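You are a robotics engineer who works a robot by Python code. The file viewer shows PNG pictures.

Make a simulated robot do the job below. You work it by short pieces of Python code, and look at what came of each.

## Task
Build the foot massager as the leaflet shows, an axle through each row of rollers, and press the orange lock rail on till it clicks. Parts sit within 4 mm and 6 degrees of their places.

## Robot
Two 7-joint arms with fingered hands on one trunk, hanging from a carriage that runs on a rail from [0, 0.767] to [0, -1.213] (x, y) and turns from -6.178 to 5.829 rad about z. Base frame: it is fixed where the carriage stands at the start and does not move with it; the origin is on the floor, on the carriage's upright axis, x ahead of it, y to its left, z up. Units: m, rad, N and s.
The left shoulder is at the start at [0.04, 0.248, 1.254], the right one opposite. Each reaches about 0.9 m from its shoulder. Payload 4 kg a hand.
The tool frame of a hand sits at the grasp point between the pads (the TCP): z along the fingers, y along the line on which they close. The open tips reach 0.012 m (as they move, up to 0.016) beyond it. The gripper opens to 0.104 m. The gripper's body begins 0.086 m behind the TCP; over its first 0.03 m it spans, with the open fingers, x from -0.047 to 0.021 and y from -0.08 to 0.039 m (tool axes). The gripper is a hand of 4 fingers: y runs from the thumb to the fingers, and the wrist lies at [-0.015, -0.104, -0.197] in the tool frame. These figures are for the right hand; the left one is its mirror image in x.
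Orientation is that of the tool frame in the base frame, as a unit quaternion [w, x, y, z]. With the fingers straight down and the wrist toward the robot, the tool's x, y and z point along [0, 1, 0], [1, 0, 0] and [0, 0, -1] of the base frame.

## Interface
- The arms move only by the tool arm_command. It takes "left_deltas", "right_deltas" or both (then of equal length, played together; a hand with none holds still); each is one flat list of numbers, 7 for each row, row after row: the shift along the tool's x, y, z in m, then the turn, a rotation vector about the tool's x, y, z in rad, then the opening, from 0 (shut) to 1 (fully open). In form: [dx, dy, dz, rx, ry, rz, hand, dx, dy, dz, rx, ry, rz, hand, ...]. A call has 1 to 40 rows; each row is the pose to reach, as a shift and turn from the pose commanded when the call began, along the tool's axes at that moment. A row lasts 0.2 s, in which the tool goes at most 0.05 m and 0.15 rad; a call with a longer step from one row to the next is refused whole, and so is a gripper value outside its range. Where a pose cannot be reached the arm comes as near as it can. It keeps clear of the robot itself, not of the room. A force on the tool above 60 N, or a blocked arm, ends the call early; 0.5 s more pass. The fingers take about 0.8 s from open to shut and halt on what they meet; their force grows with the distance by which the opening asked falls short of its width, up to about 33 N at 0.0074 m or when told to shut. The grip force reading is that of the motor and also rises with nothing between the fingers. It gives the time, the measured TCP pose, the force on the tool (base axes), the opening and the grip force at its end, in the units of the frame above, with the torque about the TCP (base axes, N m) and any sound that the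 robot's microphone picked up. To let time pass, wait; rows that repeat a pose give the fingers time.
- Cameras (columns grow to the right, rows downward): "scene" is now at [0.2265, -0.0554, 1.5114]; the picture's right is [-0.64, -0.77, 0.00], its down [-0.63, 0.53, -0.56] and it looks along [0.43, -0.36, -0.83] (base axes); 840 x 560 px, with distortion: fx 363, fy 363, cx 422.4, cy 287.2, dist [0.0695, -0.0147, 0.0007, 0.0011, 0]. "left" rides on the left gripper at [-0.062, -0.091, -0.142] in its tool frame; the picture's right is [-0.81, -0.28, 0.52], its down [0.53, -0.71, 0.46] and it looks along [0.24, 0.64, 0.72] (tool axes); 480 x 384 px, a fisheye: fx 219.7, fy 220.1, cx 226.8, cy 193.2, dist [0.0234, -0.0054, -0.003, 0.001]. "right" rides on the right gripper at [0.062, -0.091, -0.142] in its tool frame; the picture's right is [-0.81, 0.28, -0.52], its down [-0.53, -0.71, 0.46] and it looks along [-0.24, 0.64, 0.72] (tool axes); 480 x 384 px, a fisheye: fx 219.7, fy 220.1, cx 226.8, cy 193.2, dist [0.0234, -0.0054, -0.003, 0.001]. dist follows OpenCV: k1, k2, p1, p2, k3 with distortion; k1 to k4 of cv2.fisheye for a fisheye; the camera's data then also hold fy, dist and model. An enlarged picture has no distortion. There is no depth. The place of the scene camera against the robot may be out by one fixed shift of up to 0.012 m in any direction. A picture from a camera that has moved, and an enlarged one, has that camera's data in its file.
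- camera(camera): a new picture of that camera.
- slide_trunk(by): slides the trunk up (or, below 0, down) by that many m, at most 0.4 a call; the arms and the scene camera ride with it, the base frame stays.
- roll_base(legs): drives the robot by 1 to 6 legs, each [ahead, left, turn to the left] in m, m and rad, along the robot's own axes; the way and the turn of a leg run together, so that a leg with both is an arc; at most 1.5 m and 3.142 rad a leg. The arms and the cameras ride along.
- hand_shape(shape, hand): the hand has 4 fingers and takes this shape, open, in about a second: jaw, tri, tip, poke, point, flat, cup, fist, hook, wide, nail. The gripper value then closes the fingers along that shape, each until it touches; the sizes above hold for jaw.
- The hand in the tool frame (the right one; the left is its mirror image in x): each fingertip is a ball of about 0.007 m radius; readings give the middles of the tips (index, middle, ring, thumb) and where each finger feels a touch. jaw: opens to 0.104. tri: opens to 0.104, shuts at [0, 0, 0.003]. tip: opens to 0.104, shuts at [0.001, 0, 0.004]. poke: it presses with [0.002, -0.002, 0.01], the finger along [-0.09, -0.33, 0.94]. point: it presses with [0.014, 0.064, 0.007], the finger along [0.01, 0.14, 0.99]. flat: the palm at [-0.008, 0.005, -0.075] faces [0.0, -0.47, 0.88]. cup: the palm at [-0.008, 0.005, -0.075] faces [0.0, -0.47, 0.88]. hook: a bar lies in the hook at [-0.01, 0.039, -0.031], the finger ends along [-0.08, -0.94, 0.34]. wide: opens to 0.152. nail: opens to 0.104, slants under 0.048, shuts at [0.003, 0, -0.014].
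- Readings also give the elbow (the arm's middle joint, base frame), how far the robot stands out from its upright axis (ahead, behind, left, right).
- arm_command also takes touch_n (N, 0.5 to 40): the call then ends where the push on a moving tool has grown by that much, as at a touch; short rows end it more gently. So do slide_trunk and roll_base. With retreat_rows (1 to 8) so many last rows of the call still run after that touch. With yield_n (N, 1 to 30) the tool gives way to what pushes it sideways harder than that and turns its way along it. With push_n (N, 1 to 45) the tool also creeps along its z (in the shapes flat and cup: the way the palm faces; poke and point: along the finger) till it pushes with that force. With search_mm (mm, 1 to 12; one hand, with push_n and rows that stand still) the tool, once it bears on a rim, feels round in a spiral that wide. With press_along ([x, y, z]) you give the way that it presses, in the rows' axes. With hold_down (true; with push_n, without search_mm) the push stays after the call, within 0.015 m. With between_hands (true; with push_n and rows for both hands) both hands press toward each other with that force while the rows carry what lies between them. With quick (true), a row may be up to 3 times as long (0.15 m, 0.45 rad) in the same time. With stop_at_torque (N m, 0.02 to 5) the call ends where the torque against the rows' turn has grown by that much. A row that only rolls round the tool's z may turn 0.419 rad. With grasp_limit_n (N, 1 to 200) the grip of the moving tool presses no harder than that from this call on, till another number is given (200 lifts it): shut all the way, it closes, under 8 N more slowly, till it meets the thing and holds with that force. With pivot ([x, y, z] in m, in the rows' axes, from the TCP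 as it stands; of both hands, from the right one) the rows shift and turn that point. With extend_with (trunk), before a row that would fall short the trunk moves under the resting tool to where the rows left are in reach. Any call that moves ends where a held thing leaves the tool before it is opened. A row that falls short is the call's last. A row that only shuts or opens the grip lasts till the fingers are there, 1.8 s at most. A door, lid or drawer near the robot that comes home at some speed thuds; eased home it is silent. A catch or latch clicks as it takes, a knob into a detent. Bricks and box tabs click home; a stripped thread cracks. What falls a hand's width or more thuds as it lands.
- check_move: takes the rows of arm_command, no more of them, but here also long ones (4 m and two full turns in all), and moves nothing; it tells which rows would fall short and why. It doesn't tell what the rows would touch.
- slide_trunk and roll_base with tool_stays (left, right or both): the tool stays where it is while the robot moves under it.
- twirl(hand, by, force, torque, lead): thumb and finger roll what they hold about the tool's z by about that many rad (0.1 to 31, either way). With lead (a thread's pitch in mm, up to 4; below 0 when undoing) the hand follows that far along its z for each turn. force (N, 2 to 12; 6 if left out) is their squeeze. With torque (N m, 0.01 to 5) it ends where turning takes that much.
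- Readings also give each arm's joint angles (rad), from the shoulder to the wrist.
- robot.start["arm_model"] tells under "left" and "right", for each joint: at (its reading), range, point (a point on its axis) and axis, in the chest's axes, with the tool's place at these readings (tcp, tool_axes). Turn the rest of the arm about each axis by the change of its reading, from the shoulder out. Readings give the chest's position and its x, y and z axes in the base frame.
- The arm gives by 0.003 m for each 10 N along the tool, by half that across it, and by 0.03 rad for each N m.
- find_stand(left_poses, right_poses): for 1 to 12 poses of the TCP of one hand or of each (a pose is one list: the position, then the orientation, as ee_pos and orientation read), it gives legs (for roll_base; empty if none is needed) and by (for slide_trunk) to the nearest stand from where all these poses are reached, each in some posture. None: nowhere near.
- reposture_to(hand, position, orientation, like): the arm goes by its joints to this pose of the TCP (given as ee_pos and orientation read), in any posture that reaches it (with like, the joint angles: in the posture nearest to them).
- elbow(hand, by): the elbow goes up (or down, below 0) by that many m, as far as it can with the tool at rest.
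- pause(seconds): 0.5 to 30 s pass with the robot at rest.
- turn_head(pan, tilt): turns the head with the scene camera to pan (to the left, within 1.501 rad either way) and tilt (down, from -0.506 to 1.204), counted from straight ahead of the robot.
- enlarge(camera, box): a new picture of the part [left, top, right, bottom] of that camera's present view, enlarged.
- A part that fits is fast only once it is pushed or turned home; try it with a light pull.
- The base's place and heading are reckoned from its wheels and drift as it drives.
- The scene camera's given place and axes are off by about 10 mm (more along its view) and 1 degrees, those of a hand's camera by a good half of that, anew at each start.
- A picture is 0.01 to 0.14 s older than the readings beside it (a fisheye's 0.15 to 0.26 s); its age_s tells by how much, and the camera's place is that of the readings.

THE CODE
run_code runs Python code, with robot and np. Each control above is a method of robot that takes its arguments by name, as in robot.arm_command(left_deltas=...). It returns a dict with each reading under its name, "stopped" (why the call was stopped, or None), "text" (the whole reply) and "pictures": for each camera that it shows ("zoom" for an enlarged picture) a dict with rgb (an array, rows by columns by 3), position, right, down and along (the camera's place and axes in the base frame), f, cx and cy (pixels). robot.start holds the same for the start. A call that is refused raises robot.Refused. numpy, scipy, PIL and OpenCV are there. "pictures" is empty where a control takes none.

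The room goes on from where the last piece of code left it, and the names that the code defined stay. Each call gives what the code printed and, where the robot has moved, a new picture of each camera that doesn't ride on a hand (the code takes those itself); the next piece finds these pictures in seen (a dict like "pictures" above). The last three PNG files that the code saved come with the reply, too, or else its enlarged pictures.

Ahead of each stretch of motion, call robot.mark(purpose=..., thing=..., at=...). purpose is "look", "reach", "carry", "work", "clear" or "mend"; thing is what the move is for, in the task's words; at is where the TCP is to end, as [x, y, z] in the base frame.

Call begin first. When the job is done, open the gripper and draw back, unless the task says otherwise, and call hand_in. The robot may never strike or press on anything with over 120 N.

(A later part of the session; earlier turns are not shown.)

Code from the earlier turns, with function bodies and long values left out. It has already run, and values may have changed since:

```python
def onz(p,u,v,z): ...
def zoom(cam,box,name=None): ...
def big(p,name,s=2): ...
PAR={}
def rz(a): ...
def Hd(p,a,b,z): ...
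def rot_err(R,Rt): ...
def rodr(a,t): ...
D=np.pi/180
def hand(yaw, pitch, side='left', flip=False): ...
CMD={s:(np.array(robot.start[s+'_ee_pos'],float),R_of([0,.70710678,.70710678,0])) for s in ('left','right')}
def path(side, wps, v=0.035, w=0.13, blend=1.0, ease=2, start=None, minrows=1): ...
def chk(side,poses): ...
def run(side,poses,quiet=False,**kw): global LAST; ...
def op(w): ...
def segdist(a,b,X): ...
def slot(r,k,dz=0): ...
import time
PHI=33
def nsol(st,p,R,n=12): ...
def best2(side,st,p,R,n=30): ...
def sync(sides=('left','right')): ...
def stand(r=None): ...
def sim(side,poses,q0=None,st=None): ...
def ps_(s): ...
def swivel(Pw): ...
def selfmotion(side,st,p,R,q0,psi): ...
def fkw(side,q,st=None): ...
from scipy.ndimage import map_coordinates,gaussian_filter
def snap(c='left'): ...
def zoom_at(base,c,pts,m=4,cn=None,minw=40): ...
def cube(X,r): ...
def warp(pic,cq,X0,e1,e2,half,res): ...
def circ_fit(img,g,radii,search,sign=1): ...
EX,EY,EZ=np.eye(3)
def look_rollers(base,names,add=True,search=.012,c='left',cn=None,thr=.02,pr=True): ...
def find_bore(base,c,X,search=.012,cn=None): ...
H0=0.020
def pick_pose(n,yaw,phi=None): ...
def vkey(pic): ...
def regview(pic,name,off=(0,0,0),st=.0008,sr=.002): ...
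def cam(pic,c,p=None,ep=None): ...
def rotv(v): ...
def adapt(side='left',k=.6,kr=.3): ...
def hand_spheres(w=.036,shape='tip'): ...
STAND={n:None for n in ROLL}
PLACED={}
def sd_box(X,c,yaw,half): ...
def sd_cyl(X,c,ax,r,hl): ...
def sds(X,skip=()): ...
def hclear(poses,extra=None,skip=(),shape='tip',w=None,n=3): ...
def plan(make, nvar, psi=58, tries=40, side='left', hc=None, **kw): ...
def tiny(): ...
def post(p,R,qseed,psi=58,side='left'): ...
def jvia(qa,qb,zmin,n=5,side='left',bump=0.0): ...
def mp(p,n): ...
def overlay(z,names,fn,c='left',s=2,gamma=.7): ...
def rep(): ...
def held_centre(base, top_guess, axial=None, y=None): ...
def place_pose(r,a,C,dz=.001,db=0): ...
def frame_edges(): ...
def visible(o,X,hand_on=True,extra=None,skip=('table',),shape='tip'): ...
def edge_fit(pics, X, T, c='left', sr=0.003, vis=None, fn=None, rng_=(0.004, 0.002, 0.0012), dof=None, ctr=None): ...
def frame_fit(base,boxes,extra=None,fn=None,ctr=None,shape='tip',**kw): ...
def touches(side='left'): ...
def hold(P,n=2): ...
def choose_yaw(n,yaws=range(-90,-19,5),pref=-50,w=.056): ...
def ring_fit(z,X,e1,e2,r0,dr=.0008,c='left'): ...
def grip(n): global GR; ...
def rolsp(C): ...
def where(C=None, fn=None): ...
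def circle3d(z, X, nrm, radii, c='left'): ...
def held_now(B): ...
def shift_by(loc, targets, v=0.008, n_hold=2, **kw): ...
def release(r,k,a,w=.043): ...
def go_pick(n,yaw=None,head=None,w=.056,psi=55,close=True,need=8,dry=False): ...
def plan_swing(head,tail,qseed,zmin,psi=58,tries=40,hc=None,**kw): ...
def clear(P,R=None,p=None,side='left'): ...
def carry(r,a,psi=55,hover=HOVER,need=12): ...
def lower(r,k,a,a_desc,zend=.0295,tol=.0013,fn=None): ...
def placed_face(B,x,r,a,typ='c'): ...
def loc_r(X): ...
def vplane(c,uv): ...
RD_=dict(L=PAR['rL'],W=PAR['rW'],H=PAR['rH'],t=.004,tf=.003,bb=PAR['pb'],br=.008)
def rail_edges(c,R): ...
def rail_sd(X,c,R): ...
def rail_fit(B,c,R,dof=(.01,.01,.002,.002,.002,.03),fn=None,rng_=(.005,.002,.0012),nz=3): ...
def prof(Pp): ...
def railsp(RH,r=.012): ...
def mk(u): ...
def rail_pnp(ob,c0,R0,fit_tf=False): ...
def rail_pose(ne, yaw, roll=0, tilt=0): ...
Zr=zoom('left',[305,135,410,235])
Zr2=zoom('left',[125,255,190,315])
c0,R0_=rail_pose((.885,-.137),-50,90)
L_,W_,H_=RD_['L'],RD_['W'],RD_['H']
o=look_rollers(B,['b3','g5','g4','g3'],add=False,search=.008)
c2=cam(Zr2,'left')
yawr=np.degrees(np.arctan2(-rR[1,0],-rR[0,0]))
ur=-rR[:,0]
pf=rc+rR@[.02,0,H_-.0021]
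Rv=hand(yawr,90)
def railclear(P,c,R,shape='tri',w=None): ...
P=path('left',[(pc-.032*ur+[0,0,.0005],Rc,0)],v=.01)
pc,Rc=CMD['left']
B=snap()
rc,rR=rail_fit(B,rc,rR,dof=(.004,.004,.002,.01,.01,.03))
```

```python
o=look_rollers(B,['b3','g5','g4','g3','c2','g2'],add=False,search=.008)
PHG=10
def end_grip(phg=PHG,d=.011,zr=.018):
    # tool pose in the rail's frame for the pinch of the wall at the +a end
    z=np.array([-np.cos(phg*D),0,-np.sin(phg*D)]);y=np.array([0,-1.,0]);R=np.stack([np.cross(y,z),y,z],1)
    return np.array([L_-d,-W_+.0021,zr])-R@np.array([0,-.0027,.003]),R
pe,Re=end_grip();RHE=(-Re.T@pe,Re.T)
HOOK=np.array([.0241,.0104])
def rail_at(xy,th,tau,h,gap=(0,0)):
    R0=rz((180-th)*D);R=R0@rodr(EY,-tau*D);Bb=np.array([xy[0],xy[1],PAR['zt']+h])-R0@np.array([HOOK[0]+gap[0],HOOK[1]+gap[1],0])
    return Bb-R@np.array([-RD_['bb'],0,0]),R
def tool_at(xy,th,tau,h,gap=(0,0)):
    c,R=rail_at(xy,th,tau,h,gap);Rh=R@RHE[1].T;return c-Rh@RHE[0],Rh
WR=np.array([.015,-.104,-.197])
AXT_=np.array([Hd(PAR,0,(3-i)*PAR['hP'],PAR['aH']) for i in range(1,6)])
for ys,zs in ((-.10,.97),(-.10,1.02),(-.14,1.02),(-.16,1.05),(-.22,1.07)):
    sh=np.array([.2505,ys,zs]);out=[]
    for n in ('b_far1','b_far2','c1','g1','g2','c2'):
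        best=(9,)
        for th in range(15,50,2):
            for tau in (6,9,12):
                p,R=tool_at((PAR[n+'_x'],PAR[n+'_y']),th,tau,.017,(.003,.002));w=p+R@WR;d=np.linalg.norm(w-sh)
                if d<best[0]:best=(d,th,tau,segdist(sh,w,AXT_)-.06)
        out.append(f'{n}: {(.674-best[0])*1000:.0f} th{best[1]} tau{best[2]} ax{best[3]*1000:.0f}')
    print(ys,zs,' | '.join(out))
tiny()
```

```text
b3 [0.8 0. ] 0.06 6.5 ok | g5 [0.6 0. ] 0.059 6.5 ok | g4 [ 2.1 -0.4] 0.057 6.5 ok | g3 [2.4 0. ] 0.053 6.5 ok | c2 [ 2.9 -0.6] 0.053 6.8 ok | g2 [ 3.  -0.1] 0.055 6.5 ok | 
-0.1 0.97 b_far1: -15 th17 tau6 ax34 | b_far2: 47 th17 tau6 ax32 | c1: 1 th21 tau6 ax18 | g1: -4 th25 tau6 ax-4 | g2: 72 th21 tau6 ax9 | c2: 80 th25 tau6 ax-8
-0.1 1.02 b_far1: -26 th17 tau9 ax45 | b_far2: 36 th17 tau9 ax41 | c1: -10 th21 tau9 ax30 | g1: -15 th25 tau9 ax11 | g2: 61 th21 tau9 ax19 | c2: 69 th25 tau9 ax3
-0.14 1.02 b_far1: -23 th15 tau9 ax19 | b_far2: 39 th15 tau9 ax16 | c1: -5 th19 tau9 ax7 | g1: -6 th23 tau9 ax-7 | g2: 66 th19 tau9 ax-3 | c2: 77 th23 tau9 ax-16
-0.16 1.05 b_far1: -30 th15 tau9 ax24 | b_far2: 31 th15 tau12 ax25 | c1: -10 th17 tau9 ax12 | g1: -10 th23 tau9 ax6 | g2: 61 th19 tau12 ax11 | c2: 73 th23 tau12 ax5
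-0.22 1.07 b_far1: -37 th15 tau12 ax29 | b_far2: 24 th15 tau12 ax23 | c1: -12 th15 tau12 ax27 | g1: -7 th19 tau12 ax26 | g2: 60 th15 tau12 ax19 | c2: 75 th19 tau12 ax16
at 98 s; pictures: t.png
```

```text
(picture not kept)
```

```python
from scipy.interpolate import RegularGridInterpolator as RGI
# clearance of the picking hand to another standing roller, by its place in the pick frame
def pickmap(w=.052):
    R=hand(0,PHI);pk=np.array([0,0,H0+.001])-.003*R[:,2]+.002*R[:,1];S=hand_spheres(w+.006)
    X=np.concatenate([pk-d*R[:,2]+[0,0,h]+S[:,:3]@R.T for d,h in ((0,0),(.012,.002),(.025,.005),(.05,.02))]);r=np.tile(S[:,3],4)
    g=np.arange(-.3,.3001,.004);A,Bm=np.meshgrid(g,g,indexing='ij');dh=np.hypot(A[...,None]-X[:,0],Bm[...,None]-X[:,1])-.018;dv=X[:,2]-.039
    d=np.hypot(np.maximum(dh,0),np.maximum(dv,0))+np.minimum(np.maximum(dh,dv),0)-r;return g,np.minimum(d.min(-1),np.hypot(A,Bm)-.036)
PG_,PM=pickmap();YAWS=np.arange(-90,-9,5.);CY,SY=np.cos(YAWS*D),np.sin(YAWS*D)
gx=np.arange(.80,1.111,.01);gy=np.arange(-.49,-.159,.01);STATIC=np.zeros((len(gx),len(gy),len(YAWS)));shA=np.array([.2494,-.304,1.115])
sv=dict(STAND);STAND.clear();pv=dict(PLACED);PLACED.update({(r,k):(k-2)*.04 for r in range(1,6) for k in (1,2,3)})
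for k,y in enumerate(YAWS):
    R=hand(y,PHI);S=hand_spheres(.058);rel=np.concatenate([-(.003+d)*R[:,2]+.002*R[:,1]+[0,0,H0+.001+h]+S[:,:3]@R.T for d,h in((0,0),(.025,.005))]);r=np.tile(S[:,3],2)
    C0=np.stack([*np.meshgrid(gx,gy,indexing='ij'),np.full((len(gx),len(gy)),PAR['zt'])],-1);d=np.min([(v-r).min(-1) for v in sds(C0[:,:,None]+rel,('table','base')).values()],0)
    wr=C0+[0,0,H0]-.003*R[:,2]+R@WR;STATIC[:,:,k]=np.minimum(d,.008+(.671-np.linalg.norm(wr-shA,axis=-1))*2)
STAND.update(sv);PLACED.clear();PLACED.update(pv);STI=RGI((gx,gy),STATIC,bounds_error=False,fill_value=-.03)
def pick_scores(pos):
    names=list(pos);Pp=np.array([pos[n] for n in names]);d=Pp[None]-Pp[:,None]
    al=d[...,0,None]*CY+d[...,1,None]*SY;la=-d[...,0,None]*SY+d[...,1,None]*CY
    M=map_coordinates(PM,[(al+.3)/.004,(la+.3)/.004],order=1,mode='nearest');M[np.arange(len(names)),np.arange(len(names))]=1;St=STI(Pp);left=list(range(len(names)));out=[]
    for col in 'cgb':
        while any(names[i][0]==col for i in left):
            c=[i for i in left if names[i][0]==col];sc=np.minimum(M[np.ix_(c,left)].min(1),St[c]);j=np.unravel_index(sc.argmax(),sc.shape);out.append((names[c[j[0]]],float(sc[j]),YAWS[j[1]]));left.remove(c[j[0]])
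    return out
shR=np.array([.2505,-.10,1.02])
TH_=np.arange(10,71,2.);TA_=np.arange(6,27,2.);WRel=np.array([[(lambda pR:pR[0]+pR[1]@WR)(tool_at((0,0),t,a,hb_ if (hb_:=max(.017,.056*np.sin(a*D)+.005)) else 0)) for a in TA_] for t in TH_]);WRI=RGI((TH_,TA_),WRel,bounds_error=False,fill_value=None)
def hb(tau): return np.maximum(.017,.056*np.sin(tau*D)+.005)
def rail_vs(xy,th,tau,oth,gap=0):
    ub=np.stack([-np.cos(th*D),np.sin(th*D)],-1);uo=np.stack([-np.sin(th*D),-np.cos(th*D)],-1);Bb=xy-(HOOK[0]+gap)*ub-(HOOK[1]+gap)*uo
    d=oth[None]-Bb[:,None];s=(d*ub[:,None]).sum(-1);l=(d*uo[:,None]).sum(-1);h=hb(tau)[:,None];sn=np.sin(tau*D)[:,None]
    def box(s1,l0,l1): return np.hypot(np.maximum(np.maximum(-.056-s,s-s1),0),np.maximum(np.maximum(l0-l,l-l1),0))
    c=np.minimum(np.minimum(box((.044-h)/sn,-.012,-.0076),box(np.maximum((.044-h-.029)/sn,-.056),-.012,.012)),np.hypot(s,l)-.0082)-.018
    tip=Bb-.056*ub;return c,np.minimum(tip[:,1]-.008*uo[:,1]+.382,tip[:,1]+.012*uo[:,1]+.399)
PRE={'c1':(40,.022),'b_far1':(35,.052),'g1':(40,.026)}
POS0={n:np.array([PAR[n+'_x'],PAR[n+'_y']]) for n in STAND}
tt=np.linspace(0,1,7)
def stroke_cost(n,v,pos,det=False):
    # v: via xy, end xy, theta x3, tau x3
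    p0=pos[n].copy();oth=np.array([q for k,q in pos.items() if k!=n]);cost=0;cl=[]
    if n in PRE:
        th,dd=PRE[n];nn=-np.array([np.sin(th*D),np.cos(th*D)]);ub=np.array([-np.cos(th*D),np.sin(th*D)]);xs=p0+tt[:,None]*dd*nn
        c,lf=rail_vs(xs+.066*ub,np.full(7,th),np.full(7,6.),oth);cl+=[c.min(),(np.linalg.norm(xs[:,None]-oth,axis=-1)-.036).min()];p0=xs[-1]
    K=np.array([p0,v[0:2],v[2:4]]);xs=np.r_[K[0]+tt[:,None]*(K[1]-K[0]),K[1]+tt[:,None]*(K[2]-K[1])];f=lambda a:np.r_[a[0]+tt*(a[1]-a[0]),a[1]+tt*(a[2]-a[1])];th=f(v[4:7]);ta=f(v[7:10])
    al=np.repeat([np.degrees(np.arctan2(d[1],-d[0])) for d in np.diff(K,axis=0)],7)
    cone=np.maximum(0,np.maximum(al-(th-23.3-5),(th-90+8)-al)).max()
    c,lf=rail_vs(xs,th,ta,oth);c0,_=rail_vs(xs[[0,-1]],th[[0,-1]],ta[[0,-1]],oth,.004);cl+=[c.min(),c0.min(),lf.min(),(np.linalg.norm(xs[:,None]-oth,axis=-1)-.036).min(),(xs[1:,1]+.382-.018).min()+.002,(-.148-.018-xs[:,1]).min(),xs[:,0].min()-.80]
    w=np.c_[xs,np.zeros(14)]+WRI(np.c_[th,ta]);re=np.linalg.norm(w-shR,axis=1);re[0]+=.004
    cost=sum(max(0,.008-x)*1000 for x in cl)+cone+max(0,re.max()-.673)*1500+np.linalg.norm(np.diff(K,axis=0),axis=1).sum()*4+np.abs(np.diff(v[4:7])).sum()*.01+v[7:10].sum()*.01
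    return (cost,round(min(cl)*1000,1),round(cone,1),round(re.max(),3)) if det else cost
def total(order,V,det=False):
    pos=dict(POS0);c=0
    for n in order:
        x=stroke_cost(n,V[n],pos,det)
        if det: print(n,V[n][:4].round(3),V[n][4:].round(),x[1:]);x=x[0]
        c+=x;pos[n]=V[n][2:4]
    ps=pick_scores(pos)
    if det: print([(a,round(b*1000),int(y)) for a,b,y in ps])
    return c+sum(max(0,.008-s)*1000 for _,s,_ in ps)
LO=np.array([.8,-.36,.8,-.36,12,12,12,8,8,8]);HI=np.array([1.3,-.17,1.08,-.17,70,70,70,22,22,22]);SG=np.array([.02]*4+[6]*3+[3]*3)
def anneal(order,V,n,T0,seed,tmax):
    r=np.random.default_rng(seed);order=list(order);V={k:v.copy() for k,v in V.items()};c=total(order,V);best=(c,list(order),dict(V));t0=time.time()
    for it in range(n):
        fr=max(it/n,(time.time()-t0)/tmax)
        if fr>=1:break
        T=T0*(.01)**fr;o2=list(order);V2=dict(V);u=r.random()
        if u<.05:i=r.integers(len(order)-1);o2[i],o2[i+1]=o2[i+1],o2[i]
        elif u<.08:
            a,b=r.choice(order,2,replace=False);va,vb=V[a].copy(),V[b].copy();va[2:4],vb[2:4]=V[b][2:4],V[a][2:4];va[:2]=(POS0[a]+va[2:4])/2;vb[:2]=(POS0[b]+vb[2:4])/2;V2[a],V2[b]=va,vb
        else:k=order[r.integers(len(order))];V2[k]=np.clip(V[k]+SG*r.normal(size=10)*(r.random(10)<.35)*r.choice([.15,.5,1.5]),LO,HI)
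        c2=total(o2,V2)
        if c2<c or r.random()<np.exp((c-c2)/T):
            order,V,c=o2,V2,c2
            if c<best[0]:best=(c,list(order),dict(V))
    return best
ends=dict(g3=(.93,-.19),b_far2=(1.0,-.34),g4=(.98,-.27),g2=(1.04,-.26),c2=(.85,-.18),c1=(1.0,-.18),b_far1=(1.06,-.34),g1=(1.07,-.2))
V0={n:np.array([*((POS0[n]+e)/2),*e,30,40,45,9,12,16.]) for n,e in ends.items()};order0=['g3','g4','b_far2','g2','c2','c1','b_far1','g1']
t0=time.time();print(total(order0,V0),time.time()-t0);import os;print(os.cpu_count())
b1=anneal(order0,V0,10**6,25,0,100);print(b1[0],b1[1]);total(b1[1],b1[2],True)
```

```text
478.25663451336453 0.011065006256103516
2
132.84755972488685 ['g2', 'g4', 'b_far2', 'c2', 'g3', 'g1', 'c1', 'b_far1']
g2 [ 0.961 -0.214  0.849 -0.173] [39. 61. 48. 17. 12.  8.] (np.float64(-15.4), np.float64(0.9), np.float64(0.64))
g4 [ 1.029 -0.347  0.995 -0.355] [36. 30. 25. 14. 10. 22.] (np.float64(8.3), np.float64(0.0), np.float64(0.538))
b_far2 [ 1.101 -0.177  0.885 -0.202] [37. 35. 55. 16. 17.  8.] (np.float64(-7.6), np.float64(0.0), np.float64(0.673))
c2 [ 1.072 -0.306  1.003 -0.312] [48. 44. 49. 21. 21. 17.] (np.float64(8.2), np.float64(0.0), np.float64(0.653))
g3 [ 1.055 -0.247  0.951 -0.176] [56. 70. 70.  8.  8.  9.] (np.float64(10.0), np.float64(0.0), np.float64(0.651))
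g1 [ 1.088 -0.354  1.061 -0.352] [25. 27. 29.  9. 22. 22.] (np.float64(6.7), np.float64(4.1), np.float64(0.678))
c1 [ 1.111 -0.309  1.072 -0.288] [22. 59. 66.  8. 11. 19.] (np.float64(14.2), np.float64(0.0), np.float64(0.673))
b_far1 [ 1.172 -0.245  1.03  -0.18 ] [20. 54. 60.  8. 20.  8.] (np.float64(14.0), np.float64(0.0), np.float64(0.676))
[('c2', 8, -70), ('c1', 9, -30), ('g2', 10, -40), ('g3', 10, -75), ('g4', 8, -75), ('g1', 8, -50), ('g5', -1, -90), ('g6', -2, -10), ('b_far1', 29, -45), ('b_far2', 8, -75), ('b3', 45, -90), ('b4', 2, -90)]
at 98 s; pictures: none, as the robot has not moved
```

```python
YAWS=np.arange(-100,26,5.);CY,SY=np.cos(YAWS*D),np.sin(YAWS*D)
gx=np.arange(.80,1.121,.005);gy=np.arange(-.49,-.159,.005);STATIC=np.zeros((len(gx),len(gy),len(YAWS)));shA=np.array([.2494,-.29,1.04])
sv=dict(STAND);STAND.clear();pv=dict(PLACED);PLACED.update({(r,3):.04 for r in range(1,6)})
for k,y in enumerate(YAWS):
    R=hand(y,PHI);S=hand_spheres(.056);rel=np.concatenate([-(.003+d)*R[:,2]+.002*R[:,1]+[0,0,H0+.002+h]+S[:,:3]@R.T for d,h in((0,0),(.025,.008))]);r=np.tile(S[:,3],2)
    C0=np.stack([*np.meshgrid(gx,gy,indexing='ij'),np.full((len(gx),len(gy)),PAR['zt'])],-1);d=np.min([(v-r).min(-1) for v in sds(C0[:,:,None]+rel,('table','base','holder','nearwall','ax1','ax2','ax3','ax4','ax5')).values()],0)
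    wr=C0+[0,0,H0]-.003*R[:,2]+R@WR;STATIC[:,:,k]=np.minimum(d,.008+(.671-np.linalg.norm(wr-shA,axis=-1))*2)
STAND.update(sv);PLACED.clear();PLACED.update(pv)
def STI(Pp): return STATIC[np.clip(np.round((Pp[:,0]-.8)/.005).astype(int),0,len(gx)-1),np.clip(np.round((Pp[:,1]+.49)/.005).astype(int),0,len(gy)-1)]
PG_,PM=pickmap(.050)
for j in range(len(gy)-1,-1,-4): print(round(gy[j],2),' '.join(f'{STATIC[i,j].max()*1000:3.0f}' for i in range(0,len(gx),4)))
print([(a,round(b*1000),y) for a,b,y in pick_scores({n:POS0[n] for n in('b3','g5','b4','g6','g4')})])
```

```text
-0.16  35  37  42  51  65  80  93 109 110 104  94  80  65  59  31  -7 -46
-0.18  15  18  25  40  57  70  87 100  96  91  82  70  65  61  36  -2 -40
-0.2  -5  -2  14  33  52  66  84  92  88  86  78  70  65  63  41   3 -36
-0.22 -12  -6   8  28  47  66  81  86  85  85  77  69  63  64  45   6 -32
-0.24 -13  -7  10  29  49  66  82  80  76  71  64  58  60  63  47   9 -30
-0.26 -13  -7  12  32  51  67  68  69  71  69  64  61  55  64  49  11 -28
-0.28 -14  -4  15  35  50  64  67  69  68  63  56  52  55  61  51  12 -27
-0.3 -11  -1  12  27  40  53  57  61  61  58  56  54  52  56  50  12 -27
-0.32 -14  -2   9  19  30  45  54  56  55  50  49  47  44  40  36  11 -28
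-0.34 -14  -1   6  13  25  35  38  38  38  36  33  31  29  24  21   9 -29
-0.36 -12   1   5  13  18  23  23  21  21  21  19  16  11   9   5  -0 -32
-0.38  -9   2   6   6   8  10   7   4   4   4   1  -1  -4  -6 -10 -14 -36
-0.4  -6   4   7   1   6   4  -0 -14 -14 -14 -14 -16 -19 -23 -25 -29 -40
-0.42  -3   4   6   1   7  -2  -9 -20 -27 -31 -31 -31 -33 -33 -33 -35 -45
-0.44  -2   4   5   2   9  -3 -14 -18 -24 -30 -32 -32 -35 -35 -35 -37 -51
-0.46  -1   5   5   8  15   6 -14 -32 -32 -34 -34 -34 -34 -34 -34 -34 -59
-0.48  -0   8  12  23  26   6 -16 -24 -31 -34 -34 -34 -34 -34 -34 -39 -67
[('g6', 19, np.float64(25.0)), ('g4', 10, np.float64(-35.0)), ('g5', 1, np.float64(20.0)), ('b3', 55, np.float64(-100.0)), ('b4', 4, np.float64(-90.0))]
at 98 s; pictures: none, as the robot has not moved
```

```python
def static_map(phi):
    M=np.zeros((len(gx),len(gy),len(YAWS)));sv=dict(STAND);STAND.clear();pv=dict(PLACED);PLACED.update({(r,3):.04 for r in range(1,6)})
    for k,y in enumerate(YAWS):
        R=hand(y,phi);S=hand_spheres(.056);rel=np.concatenate([-(.003+d)*R[:,2]+.002*R[:,1]+[0,0,H0+.002+h]+S[:,:3]@R.T for d,h in((0,0),(.025,.008))]);r=np.tile(S[:,3],2)
        C0=np.stack([*np.meshgrid(gx,gy,indexing='ij'),np.full((len(gx),len(gy)),PAR['zt'])],-1);d=np.min([(v-r).min(-1) for v in sds(C0[:,:,None]+rel,('table','base','holder','nearwall','ax1','ax2','ax3','ax4','ax5')).values()],0)
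        wr=C0+[0,0,H0]-.003*R[:,2]+R@WR;M[:,:,k]=np.minimum(d,.008+(.671-np.linalg.norm(wr-shA,axis=-1))*2)
    STAND.update(sv);PLACED.clear();PLACED.update(pv);return M
PHI=45;_,PM2=pickmap(.050);PHI=33;ST2=static_map(45)
def pick_scores(pos):
    names=list(pos);Pp=np.array([pos[n] for n in names]);d=Pp[None]-Pp[:,None];N=len(names)
    al=np.clip(np.round((d[...,0,None]*CY+d[...,1,None]*SY+.3)/.004).astype(int),0,150);la=np.clip(np.round((-d[...,0,None]*SY+d[...,1,None]*CY+.3)/.004).astype(int),0,150)
    M=np.concatenate([PM[al,la],PM2[al,la]],-1);M[np.arange(N),np.arange(N)]=1;ix=np.clip(np.round((Pp[:,0]-.8)/.005).astype(int),0,len(gx)-1);iy=np.clip(np.round((Pp[:,1]+.49)/.005).astype(int),0,len(gy)-1)
    St=np.concatenate([STATIC[ix,iy],ST2[ix,iy]-np.array([0 if n in('g5','b4') else 1 for n in names])[:,None]],-1);left=list(range(N));out=[]
    for col in 'cgb':
        while True:
            c=[i for i in left if names[i][0]==col]
            if not c:break
            sc=np.minimum(M[np.ix_(c,left)].min(1),St[c]);j=np.unravel_index(sc.argmax(),sc.shape);out.append((names[c[j[0]]],float(sc[j]),float(YAWS[j[1]%len(YAWS)]),33 if j[1]<len(YAWS) else 45));left.remove(c[j[0]])
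    return out
print([(a,round(b*1000),y,f) for a,b,y,f in pick_scores({n:POS0[n] for n in('b3','g5','b4','g6','g4')})])
def wrel(th,ta):
    return np.stack([map_coordinates(WRel[...,k],[(th-10)/2,(ta-6)/2],order=1,mode='nearest') for k in range(3)],-1)
def strokes(n,pos,N,r,ends=None):
    p0=pos[n].copy();oth=np.array([q for k,q in pos.items() if k!=n]);pre=1.
    if n in PRE:
        th,dd=PRE[n];nn=-np.array([np.sin(th*D),np.cos(th*D)]);ub=np.array([-np.cos(th*D),np.sin(th*D)]);xs=p0+tt[:,None]*dd*nn
        c,lf=rail_vs(xs+.066*ub,np.full(7,th),np.full(7,6.),oth);pre=min(c.min(),(np.linalg.norm(xs[:,None]-oth,axis=-1)-.036).min());p0=xs[-1]
        if pre<.004:return None
    E=np.c_[r.uniform(.85,min(1.097,p0[0]),N),r.uniform(-.352,-.174,N)] if ends is None else ends
    Vv=p0+(E-p0)*r.uniform(.25,.75,(N,1))+r.normal(0,.025,(N,2))*(r.random((N,1))<.7)
    a1=np.degrees(np.arctan2((Vv-p0)[:,1],-(Vv-p0)[:,0]));a2=np.degrees(np.arctan2((E-Vv)[:,1],-(E-Vv)[:,0]))
    def sth(lo,hi): lo=np.maximum(lo+28.3,12);hi=np.minimum(hi+82,70);return lo+(hi-lo)*r.random(N)**2,hi>=lo
    (t0_,k0),(t1_,k1),(t2_,k2)=sth(a1,a1),sth(np.maximum(a1,a2),np.minimum(a1,a2)),sth(a2,a2);TH=np.c_[t0_,t1_,t2_];TA=np.c_[8+14*r.random(N)**2,r.uniform(8,22,N),r.uniform(8,22,N)]
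    ok=k0&k1&k2;E,Vv,TH,TA=E[ok],Vv[ok],TH[ok],TA[ok];N=len(E)
    if N==0:return None
    f=lambda a,b,c:np.concatenate([a[:,None]+(b-a)[:,None]*tt.reshape(1,-1,*[1]*(a.ndim-1)),b[:,None]+(c-b)[:,None]*tt.reshape(1,-1,*[1]*(a.ndim-1))],1)
    xs=f(np.tile(p0,(N,1)),Vv,E);th=f(*TH.T);ta=f(*TA.T);X=xs.reshape(-1,2);c,lf=rail_vs(X,th.ravel(),ta.ravel(),oth);c0,_=rail_vs(xs[:,[0,-1]].reshape(-1,2),th[:,[0,-1]].ravel(),ta[:,[0,-1]].ravel(),oth,.003)
    cl=np.min([c.min(1).reshape(N,14).min(1),c0.min(1).reshape(N,2).min(1),lf.reshape(N,14).min(1)+.002,(np.linalg.norm(X[:,None]-oth,axis=-1)-.036).min(1).reshape(N,14).min(1),(xs[:,1:,1]+.382-.018).min(1)+.002,(-.148-.018-xs[...,1]).min(1)+.002],0)
    re=np.linalg.norm(np.c_[X,np.zeros(len(X))]+wrel(th.ravel(),ta.ravel())-shR,axis=1).reshape(N,14);re[:,0]+=.003;cl=np.minimum(np.minimum(cl,pre),.008+(.675-re.max(1))*2)
    return np.c_[Vv,E,TH,TA],cl
FAR=['g3','b_far2','g2','c2','c1','b_far1','g1']
def beam(seed,width=30,N=500,opt=('g4','b3')):
    r=np.random.default_rng(seed);Bm=[(.012,[],dict(POS0),0)]
    for depth in range(len(FAR)+len(opt)):
        C=[]
        for sc,plan_,pos,_ in Bm:
            done=[p[0] for p in plan_]
            if all(f in done for f in FAR): C.append((sc,plan_,pos,_));continue
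            for n in [f for f in FAR+list(opt) if f not in done]:
                o=strokes(n,pos,N,r)
                if o is None:continue
                V,cl=o;idx=np.where(cl>.005)[0];idx=idx[np.argsort(-np.minimum(cl[idx],.011)+r.random(len(idx))*.003)][:7]
                for i in idx:
                    p2=dict(pos);p2[n]=V[i,2:4];near={k:v for k,v in p2.items() if k not in FAR or k in done+[n]};ps=min(s[1] for s in pick_scores(near));cs=min([p[2] for p in plan_]+[cl[i]])
                    C.append((min(ps,cs,.012),plan_+[(n,V[i],cl[i])],p2,0))
        if not C:return None
        key=lambda c:-(min(c[0],.009)+r.random()*.003-.0015*sum(p[0] in opt for p in c[1]));C.sort(key=key);Bm=C[:width]
    Bm=[b for b in Bm if all(f in [p[0] for p in b[1]] for f in FAR)];return max(Bm,key=lambda b:b[0]) if Bm else None
SOL=[];t0=time.time()
for seed in range(40):
    b=beam(seed)
    if b: SOL.append(b);print(seed,round(b[0]*1000,1),[p[0] for p in b[1]],round(time.time()-t0))
    if time.time()-t0>110:break
```

```text
[('g6', 19, 25.0, 33), ('g4', 10, -35.0, 33), ('g5', 8, -85.0, 45), ('b3', 55, -100.0, 33), ('b4', 18, -45.0, 45)]
at 98 s; pictures: none, as the robot has not moved
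```

```python
r=np.random.default_rng(1)
def probe(pos,names):
    for n in names:
        o=strokes(n,pos,4000,r);print(n,None if o is None else (round(o[1].max()*1000,1),int((o[1]>.005).sum())),end='; ')
    print()
pos=dict(POS0);probe(pos,FAR+['g4','b3'])
for n in FAR:
    p2={k:v for k,v in POS0.items() if k==n or k not in FAR};probe(p2,[n])
print(time.time()-t0)
```

```text
g3 (np.float64(-3.5), 0); b_far2 (np.float64(-4.0), 0); g2 (np.float64(-10.7), 0); c2 (np.float64(-8.6), 0); c1 None; b_far1 None; g1 None; g4 (np.float64(14.4), 70); b3 (np.float64(28.3), 61); 
g3 (np.float64(52.7), 778); 
b_far2 (np.float64(19.4), 911); 
g2 (np.float64(41.9), 448); 
c2 (np.float64(2.2), 0); 
c1 (np.float64(12.2), 14); 
b_far1 (np.float64(8.3), 27); 
g1 (np.float64(-12.6), 0); 
123.69192743301392
at 98 s; pictures: none, as the robot has not moved
```

```python
shR2=np.array([.2508,-.22,1.035]);SB=.0241+.043   # blade contact lies this far beyond the hook's seat
def rail_vs(xy,th,tau,oth,gap=0,h=None):
    ub=np.stack([-np.cos(th*D),np.sin(th*D)],-1);uo=np.stack([-np.sin(th*D),-np.cos(th*D)],-1);Bb=xy-(HOOK[0]+gap)*ub-(HOOK[1]+gap)*uo
    d=oth[None]-Bb[:,None];s=(d*ub[:,None]).sum(-1);l=(d*uo[:,None]).sum(-1);h0=hb(tau) if h is None else h;h=h0[:,None];sn=np.sin(tau*D)[:,None]
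    def box(s1,l0,l1): return np.where(s1>-.056,np.hypot(np.maximum(np.maximum(-.056-s,s-s1),0),np.maximum(np.maximum(l0-l,l-l1),0)),1)
    c=np.minimum(np.minimum(box((.044-h)/sn,-.012,-.0076),box((.043-h-.029)/sn,-.012,.012)),np.where(h<.044,np.hypot(s,l)-.0082,1))-.018
    tip=Bb-.056*ub;ht=h0-.056*np.sin(tau*D);return c,np.minimum(tip[:,1]-.008*uo[:,1]+.382+.55*ht,tip[:,1]+.012*uo[:,1]+.382+.55*(ht+.029))
def hblade(tau): return .015+.056*np.sin(tau*D)
def strokes(n,pos,N,r):
    sh=shR2 if n=='g1' else shR;p0=pos[n];oth=np.array([q for k,q in pos.items() if k!=n])
    thp=r.uniform(25,72,N);dp=r.uniform(.015,.11,N)*(r.random(N)<(.85 if n not in('g1','g4','b3') else .15));tap=r.uniform(6,16,N);ub=np.c_[-np.cos(thp*D),np.sin(thp*D)];nn=-np.c_[np.sin(thp*D),np.cos(thp*D)]
    t4=np.linspace(0,1,5);xs=p0+(t4[None,:,None]*dp[:,None,None])*nn[:,None];xr=xs+SB*ub[:,None];xr[:,0]-=.003*nn;rp=lambda a:np.repeat(a,5)
    c,lf=rail_vs(xr.reshape(-1,2),rp(thp),rp(tap),oth,h=rp(hblade(tap)));w=np.c_[xr[:,0],hblade(tap)-hb(tap)]+wrel(thp,tap)
    pre=np.min([c.min(1).reshape(N,5).min(1),lf.reshape(N,5).min(1),(np.linalg.norm(xs[:,:,None]-oth,axis=-1)-.036).min((1,2)),xs[:,-1,1]+.382-.018,.008+(.674-np.linalg.norm(w-sh,axis=1))*2],0);pre[dp==0]=1
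    k=pre>.005
    if not k.any():return None
    k=r.choice(np.where(k)[0],N);thp,dp,tap,pre,P0=thp[k],dp[k],tap[k],pre[k],xs[k,-1]
    E=np.c_[r.uniform(.85,np.minimum(1.097,P0[:,0]-.005)),r.uniform(-.352,-.174,N)];Vv=P0+(E-P0)*r.uniform(.25,.75,(N,1))+r.normal(0,.02,(N,2))*(r.random((N,1))<.7)
    a1=np.degrees(np.arctan2((Vv-P0)[:,1],-(Vv-P0)[:,0]));a2=np.degrees(np.arctan2((E-Vv)[:,1],-(E-Vv)[:,0]))
    def sth(lo,hi): lo=np.maximum(lo+27,12);hi=np.minimum(hi+82,70);return lo+(hi-lo)*r.random(N)**2,hi>=lo
    (t0_,k0),(t1_,k1),(t2_,k2)=sth(a1,a1),sth(np.maximum(a1,a2),np.minimum(a1,a2)),sth(a2,a2);TH=np.c_[t0_,t1_,t2_];TA=np.c_[8+14*r.random(N)**2,r.uniform(8,22,N),r.uniform(8,22,N)]
    ok=k0&k1&k2;E,Vv,TH,TA,P0,thp,dp,tap,pre=[a[ok] for a in(E,Vv,TH,TA,P0,thp,dp,tap,pre)];N=len(E)
    if N==0:return None
    f=lambda a,b,c:np.concatenate([a[:,None]+(b-a)[:,None]*tt.reshape(1,-1,*[1]*(a.ndim-1)),b[:,None]+(c-b)[:,None]*tt.reshape(1,-1,*[1]*(a.ndim-1))],1)
    xs=f(P0,Vv,E);th=f(*TH.T);ta=f(*TA.T);X=xs.reshape(-1,2);c,lf=rail_vs(X,th.ravel(),ta.ravel(),oth);c0,_=rail_vs(xs[:,[0,-1]].reshape(-1,2),th[:,[0,-1]].ravel(),ta[:,[0,-1]].ravel(),oth,.003)
    cl=np.min([c.min(1).reshape(N,14).min(1),c0.min(1).reshape(N,2).min(1),lf.reshape(N,14).min(1),(np.linalg.norm(X[:,None]-oth,axis=-1)-.036).min(1).reshape(N,14).min(1),(xs[:,1:,1]+.382-.018).min(1)+.002,(-.148-.018-xs[...,1]).min(1)+.002],0)
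    re=np.linalg.norm(np.c_[X,np.zeros(len(X))]+wrel(th.ravel(),ta.ravel())-sh,axis=1).reshape(N,14);re[:,0]+=.003;cl=np.minimum(np.minimum(cl,pre),.008+(.675-re.max(1))*2)
    B_=np.c_[P0,P0,TH,TA,thp,dp,tap];kb=(P0[:,0]<1.097)&(dp>0)&(r.random(N)<.1)       # blade only, no hook
    return np.r_[np.c_[Vv,E,TH,TA,thp,dp,tap],B_[kb]],np.r_[cl,pre[kb]+.001]
probe(dict(POS0),FAR+['g4','b3'])
for n in FAR: probe({k:v for k,v in POS0.items() if k==n or k not in FAR+['g4']},[n])
def beam(seed,width=24,N=700,opt=('g4','b3')):
    r=np.random.default_rng(seed);Bm=[(.012,[],dict(POS0))]
    for depth in range(len(FAR)+len(opt)):
        C=[]
        for sc,plan_,pos in Bm:
            done=[p[0] for p in plan_]
            if all(f in done for f in FAR): C.append((sc,plan_,pos));continue
            cand=[f for f in FAR if f not in done and f!='g1'] or ['g1']
            for n in cand+[f for f in opt if f not in done and depth<3]:
                o=strokes(n,pos,N,r)
                if o is None:continue
                V,cl=o;idx=np.where(cl>.004)[0];idx=idx[np.argsort(-np.minimum(cl[idx],.009)+r.random(len(idx))*.004)][:14]
                for i in idx:
                    p2=dict(pos);p2[n]=V[i,2:4];near={k:v for k,v in p2.items() if k not in FAR or k in done+[n]};ps=min(s[1] for s in pick_scores(near));cs=min([p[2] for p in plan_]+[cl[i]])
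                    C.append((min(ps,cs,.012),plan_+[(n,V[i],cl[i])],p2))
        if not C:print('died',depth,[p[0] for p in Bm[0][1]]);return None
        C.sort(key=lambda c:-(min(c[0],.007)+r.random()*.002-.0005*sum(p[0]=='b3' for p in c[1])));Bm=C[:width]
    Bm=[b for b in Bm if all(f in [p[0] for p in b[1]] for f in FAR)];return max(Bm,key=lambda b:b[0]) if Bm else None
SOL=[];t0=time.time()
for seed in range(40):
    b=beam(seed)
    if b: SOL.append(b);print(seed,round(b[0]*1000,1),[p[0] for p in b[1]],round(time.time()-t0))
    if time.time()-t0>100:break
```

```text
g3 (np.float64(19.2), 63); b_far2 (np.float64(-3.9), 0); g2 (np.float64(-11.8), 0); c2 (np.float64(-3.0), 0); c1 (np.float64(-16.1), 0); b_far1 (np.float64(-30.0), 0); g1 (np.float64(-13.5), 0); g4 (np.float64(25.8), 107); Traceback (most recent call last):
  File "code79", line 31, in <module>
    probe(dict(POS0),FAR+['g4','b3'])
    ~~~~~^^^^^^^^^^^^^^^^^^^^^^^^^^^^
  File "code78", line 5, in probe
    o=strokes(n,pos,4000,r);print(n,None if o is None else (round(o[1].max()*1000,1),int((o[1]>.005).sum())),end='; ')
  File "code79", line 19, in strokes
    E=np.c_[r.uniform(.85,np.minimum(1.097,P0[:,0]-.005)),r.uniform(-.352,-.174,N)];Vv=P0+(E-P0)*r.uniform(.25,.75,(N,1))+r.normal(0,.02,(N,2))*(r.random((N,1))<.7)
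            ~~~~~~~~~^^^^^^^^^^^^^^^^^^^^^^^^^^^^^^^^^^^^
ValueError: high - low < 0
at 98 s; pictures: none, as the robot has not moved
```

```python
class RW:
    def __init__(s,seed): s.r=np.random.default_rng(seed)
    def uniform(s,a,b,n=None): return s.r.uniform(np.minimum(a,np.asarray(b)-1e-4),b,n)
    def __getattr__(s,k): return getattr(s.r,k)
r=RW(1)
for n in FAR: probe({k:v for k,v in POS0.items() if k==n or k not in FAR+['g4']},[n])
def beam(seed,width=24,N=700,opt=('g4','b3')):
    r=RW(seed);Bm=[(.012,[],dict(POS0))]
    for depth in range(len(FAR)+len(opt)):
        C=[]
        for sc,plan_,pos in Bm:
            done=[p[0] for p in plan_]
            if all(f in done for f in FAR): C.append((sc,plan_,pos));continue
            cand=[f for f in FAR if f not in done and f!='g1'] or ['g1']
            for n in cand+[f for f in opt if f not in done and depth<3]:
                o=strokes(n,pos,N,r)
                if o is None:continue
                V,cl=o;idx=np.where(cl>.003)[0];idx=idx[np.argsort(-np.minimum(cl[idx],.009)+r.random(len(idx))*.004)][:14]
                for i in idx:
                    p2=dict(pos);p2[n]=V[i,2:4];near={k:v for k,v in p2.items() if k not in FAR or k in done+[n]};ps=min(s[1] for s in pick_scores(near));cs=min([p[2] for p in plan_]+[cl[i]])
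                    C.append((min(ps,cs,.012),plan_+[(n,V[i],cl[i])],p2))
        if not C:print('died',depth,[p[0] for p in Bm[0][1]]);return None
        C.sort(key=lambda c:-(min(c[0],.007)+r.random()*.002-.0005*sum(p[0]=='b3' for p in c[1])));Bm=C[:width]
    Bm=[b for b in Bm if all(f in [p[0] for p in b[1]] for f in FAR)];return max(Bm,key=lambda b:b[0]) if Bm else None
SOL=[];t0=time.time()
for seed in range(40):
    b=beam(seed)
    if b: SOL.append(b);print(seed,round(b[0]*1000,1),[p[0] for p in b[1]],round(time.time()-t0))
    if time.time()-t0>100:break
```

```text
g3 (np.float64(91.4), 1388); 
b_far2 (np.float64(91.2), 1664); 
g2 (np.float64(97.3), 977); 
c2 (np.float64(34.6), 289); 
c1 (np.float64(45.0), 198); 
b_far1 (np.float64(29.3), 116); 
g1 (np.float64(14.1), 7); 
died 5 ['g4', 'g3', 'b3', 'g2', 'b_far2']
died 6 ['g4', 'b3', 'g3', 'c2', 'g2', 'b_far2']
died 6 ['g4', 'g3', 'c2', 'g2', 'b_far2', 'c1']
died 6 ['g4', 'g3', 'b3', 'c2', 'g2', 'b_far2']
died 6 ['g4', 'g3', 'b3', 'c2', 'g2', 'b_far2']
died 6 ['g4', 'g3', 'b3', 'c2', 'g2', 'b_far2']
at 98 s; pictures: none, as the robot has not moved
```

```python
import inspect
REG={'c1':(1.0,1.097,-.2,-.174),'b_far1':(1.05,1.097,-.30,-.23),'g1':(1.06,1.097,-.352,-.31)};PH={'c1':np.array([1.07,-.178]),'b_far1':np.array([1.092,-.262]),'g1':np.array([1.09,-.338])}
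class RW2(RW):
    reg=None;k=0
    def uniform(s,a,b,n=None):
        if np.isscalar(a) and a==.85: return s.r.uniform(np.minimum(s.reg[0],np.minimum(b,s.reg[1])-1e-4),np.minimum(b,s.reg[1]))
        if np.isscalar(a) and a==-.352: return s.r.uniform(s.reg[2],s.reg[3],n)
        return RW.uniform(s,a,b,n)
def beam(seed,width=20,N=900,opt=('g4','b3')):
    r=RW2(seed);Bm=[(.012,[],dict(POS0))]
    for depth in range(len(FAR)+len(opt)):
        C=[]
        for sc,plan_,pos in Bm:
            done=[p[0] for p in plan_]
            if all(f in done for f in FAR): C.append((sc,plan_,pos));continue
            cand=[f for f in ['g4','g3','c2','g2','b_far2'] if f not in done] or [f for f in('c1','b_far1') if f not in done] or ['g1']
            for n in cand+[f for f in('b3',) if f not in done and depth<3]:
                r.reg=REG.get(n,(.84,1.04,-.352,-.174));o=strokes(n,pos,N*(3 if n in REG else 1),r)
                if o is None:continue
                V,cl=o;idx=np.where((cl>.002)&(V[:,2]<=r.reg[1]+.001))[0];idx=idx[np.argsort(-np.minimum(cl[idx],.009)+r.random(len(idx))*.004)][:20]
                for i in idx:
                    p2=dict(pos);p2[n]=V[i,2:4];near={k:(v if k in done+[n] or k not in PH else PH[k]) for k,v in p2.items() if k not in FAR+['g4'] or k in done+[n] or k in PH}
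                    ps=min(s[1] for s in pick_scores(near));cs=min([p[2] for p in plan_]+[cl[i]]);C.append((min(ps,cs,.012),plan_+[(n,V[i],cl[i])],p2))
        if not C:print('died',depth,[p[0] for p in Bm[0][1]]);return None
        C.sort(key=lambda c:-(min(c[0],.007)+r.random()*.002-.008*sum(p[1][2]-.9 for p in c[1] if p[0]!='b3')));Bm=C[:width]
    Bm=[b for b in Bm if all(f in [p[0] for p in b[1]] for f in FAR)];return max(Bm,key=lambda b:b[0]) if Bm else None
SOL=[];t0=time.time()
for seed in range(40):
    b=beam(seed)
    if b: SOL.append(b);print(seed,round(b[0]*1000,1),[(p[0],round(p[2]*1000)) for p in b[1]],round(min(s[1] for s in pick_scores(b[2]))*1000),round(time.time()-t0))
    if time.time()-t0>130:break
```

```text
died 6 ['g4', 'b3', 'g3', 'g2', 'b_far2', 'c2']
died 6 ['b3', 'g4', 'c2', 'g3', 'g2', 'b_far2']
died 6 ['g4', 'b3', 'c2', 'g3', 'g2', 'b_far2']
died 6 ['b3', 'g4', 'g3', 'c2', 'g2', 'b_far2']
died 6 ['b3', 'g4', 'g3', 'g2', 'c2', 'b_far2']
died 6 ['g4', 'b3', 'g3', 'g2', 'b_far2', 'c2']
died 6 ['g4', 'b3', 'g3', 'g2', 'c2', 'b_far2']
died 6 ['b3', 'g4', 'g3', 'c2', 'g2', 'b_far2']
at 98 s; pictures: none, as the robot has not moved
```

```python
r=RW(3)
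for n,keep in (('c1',['c1','b_far1','g1']),('b_far1',['c1','b_far1','g1']),('b_far1',['b_far1','g1']),('g1',['g1'])):
    pos={k:v for k,v in POS0.items() if k in keep+['b4']};Vs=[];Cs=[]
    for k in range(12):
        o=strokes(n,pos,5000,r)
        if o: Vs.append(o[0]);Cs.append(o[1])
    if not Vs: print(n,keep,'no pre');continue
    V=np.concatenate(Vs);cl=np.concatenate(Cs);k=cl>.003;print(n,keep,k.sum(),cl.max().round(4))
    for x0 in np.arange(.86,1.1,.04):
        m=k&(V[:,2]>x0)&(V[:,2]<x0+.04)
        if m.any(): print('   x',round(x0,2),'y',V[m,3].min().round(3),V[m,3].max().round(3),m.sum(),V[m][V[m,3].argmax()].round(3).tolist())
```

```text
c1 ['c1', 'b_far1', 'g1'] 256 0.0136
   x 0.86 y -0.35 -0.237 64 [1.006, -0.267, 0.884, -0.237, 28.802, 46.852, 68.518, 13.48, 13.562, 16.823, 37.338, 0.028, 8.247]
   x 0.9 y -0.35 -0.207 48 [1.14, -0.269, 0.903, -0.207, 25.72, 42.754, 45.832, 8.275, 9.149, 20.376, 34.021, 0.019, 15.755]
   x 0.94 y -0.351 -0.254 41 [1.035, -0.259, 0.97, -0.254, 31.717, 56.732, 31.63, 10.324, 8.829, 13.426, 36.682, 0.033, 9.044]
   x 0.98 y -0.347 -0.241 35 [1.046, -0.266, 0.994, -0.241, 30.033, 56.276, 61.406, 11.786, 20.042, 21.611, 36.933, 0.026, 13.235]
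   x 1.02 y -0.336 -0.264 24 [1.062, -0.267, 1.031, -0.264, 29.499, 34.62, 49.452, 15.821, 11.453, 10.315, 38.605, 0.03, 11.799]
   x 1.06 y -0.344 -0.256 23 [1.189, -0.266, 1.076, -0.256, 26.141, 36.011, 39.846, 9.104, 14.002, 16.806, 42.187, 0.019, 7.872]
b_far1 ['c1', 'b_far1', 'g1'] 0 -0.016
b_far1 ['b_far1', 'g1'] 2144 0.0254
   x 0.86 y -0.352 -0.175 439 [1.058, -0.242, 0.891, -0.175, 32.019, 49.134, 69.527, 11.287, 10.621, 12.631, 31.661, 0.086, 7.171]
   x 0.9 y -0.351 -0.177 401 [1.128, -0.267, 0.905, -0.177, 24.862, 52.664, 49.863, 10.533, 21.475, 11.789, 28.229, 0.079, 15.032]
   x 0.94 y -0.351 -0.187 375 [1.146, -0.259, 0.964, -0.187, 24.591, 51.357, 49.335, 8.696, 11.283, 21.965, 34.096, 0.084, 11.164]
   x 0.98 y -0.352 -0.183 324 [1.128, -0.254, 0.998, -0.183, 31.369, 58.473, 66.369, 8.478, 11.426, 19.454, 32.353, 0.092, 8.941]
   x 1.02 y -0.352 -0.179 277 [1.183, -0.244, 1.034, -0.179, 26.626, 52.166, 51.022, 12.817, 11.429, 12.752, 33.93, 0.067, 9.308]
   x 1.06 y -0.351 -0.217 215 [1.128, -0.246, 1.07, -0.217, 31.906, 52.977, 53.176, 8.002, 9.512, 12.463, 33.634, 0.085, 15.901]
g1 ['g1'] 222 0.0146
   x 0.86 y -0.351 -0.275 34 [1.184, -0.337, 0.867, -0.275, 27.051, 40.801, 42.164, 10.606, 11.225, 12.959, 38.453, 0.0, 10.732]
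   x 0.9 y -0.351 -0.299 33 [1.126, -0.343, 0.913, -0.299, 24.569, 40.305, 38.52, 12.282, 18.22, 9.662, 67.102, 0.0, 7.559]
   x 0.94 y -0.352 -0.292 31 [1.177, -0.344, 0.945, -0.292, 23.036, 40.3, 62.074, 13.678, 11.834, 10.636, 62.896, 0.0, 7.142]
   x 0.98 y -0.352 -0.286 35 [1.201, -0.338, 1.007, -0.286, 25.569, 42.738, 61.497, 8.108, 17.907, 18.612, 31.874, 0.0, 7.317]
   x 1.02 y -0.351 -0.313 41 [1.19, -0.343, 1.038, -0.313, 24.523, 38.085, 39.083, 15.326, 17.533, 8.281, 46.194, 0.0, 10.737]
   x 1.06 y -0.352 -0.31 40 [1.224, -0.339, 1.077, -0.31, 26.233, 38.896, 38.244, 13.724, 19.168, 9.827, 69.534, 0.0, 11.083]
at 98 s; pictures: none, as the robot has not moved
```

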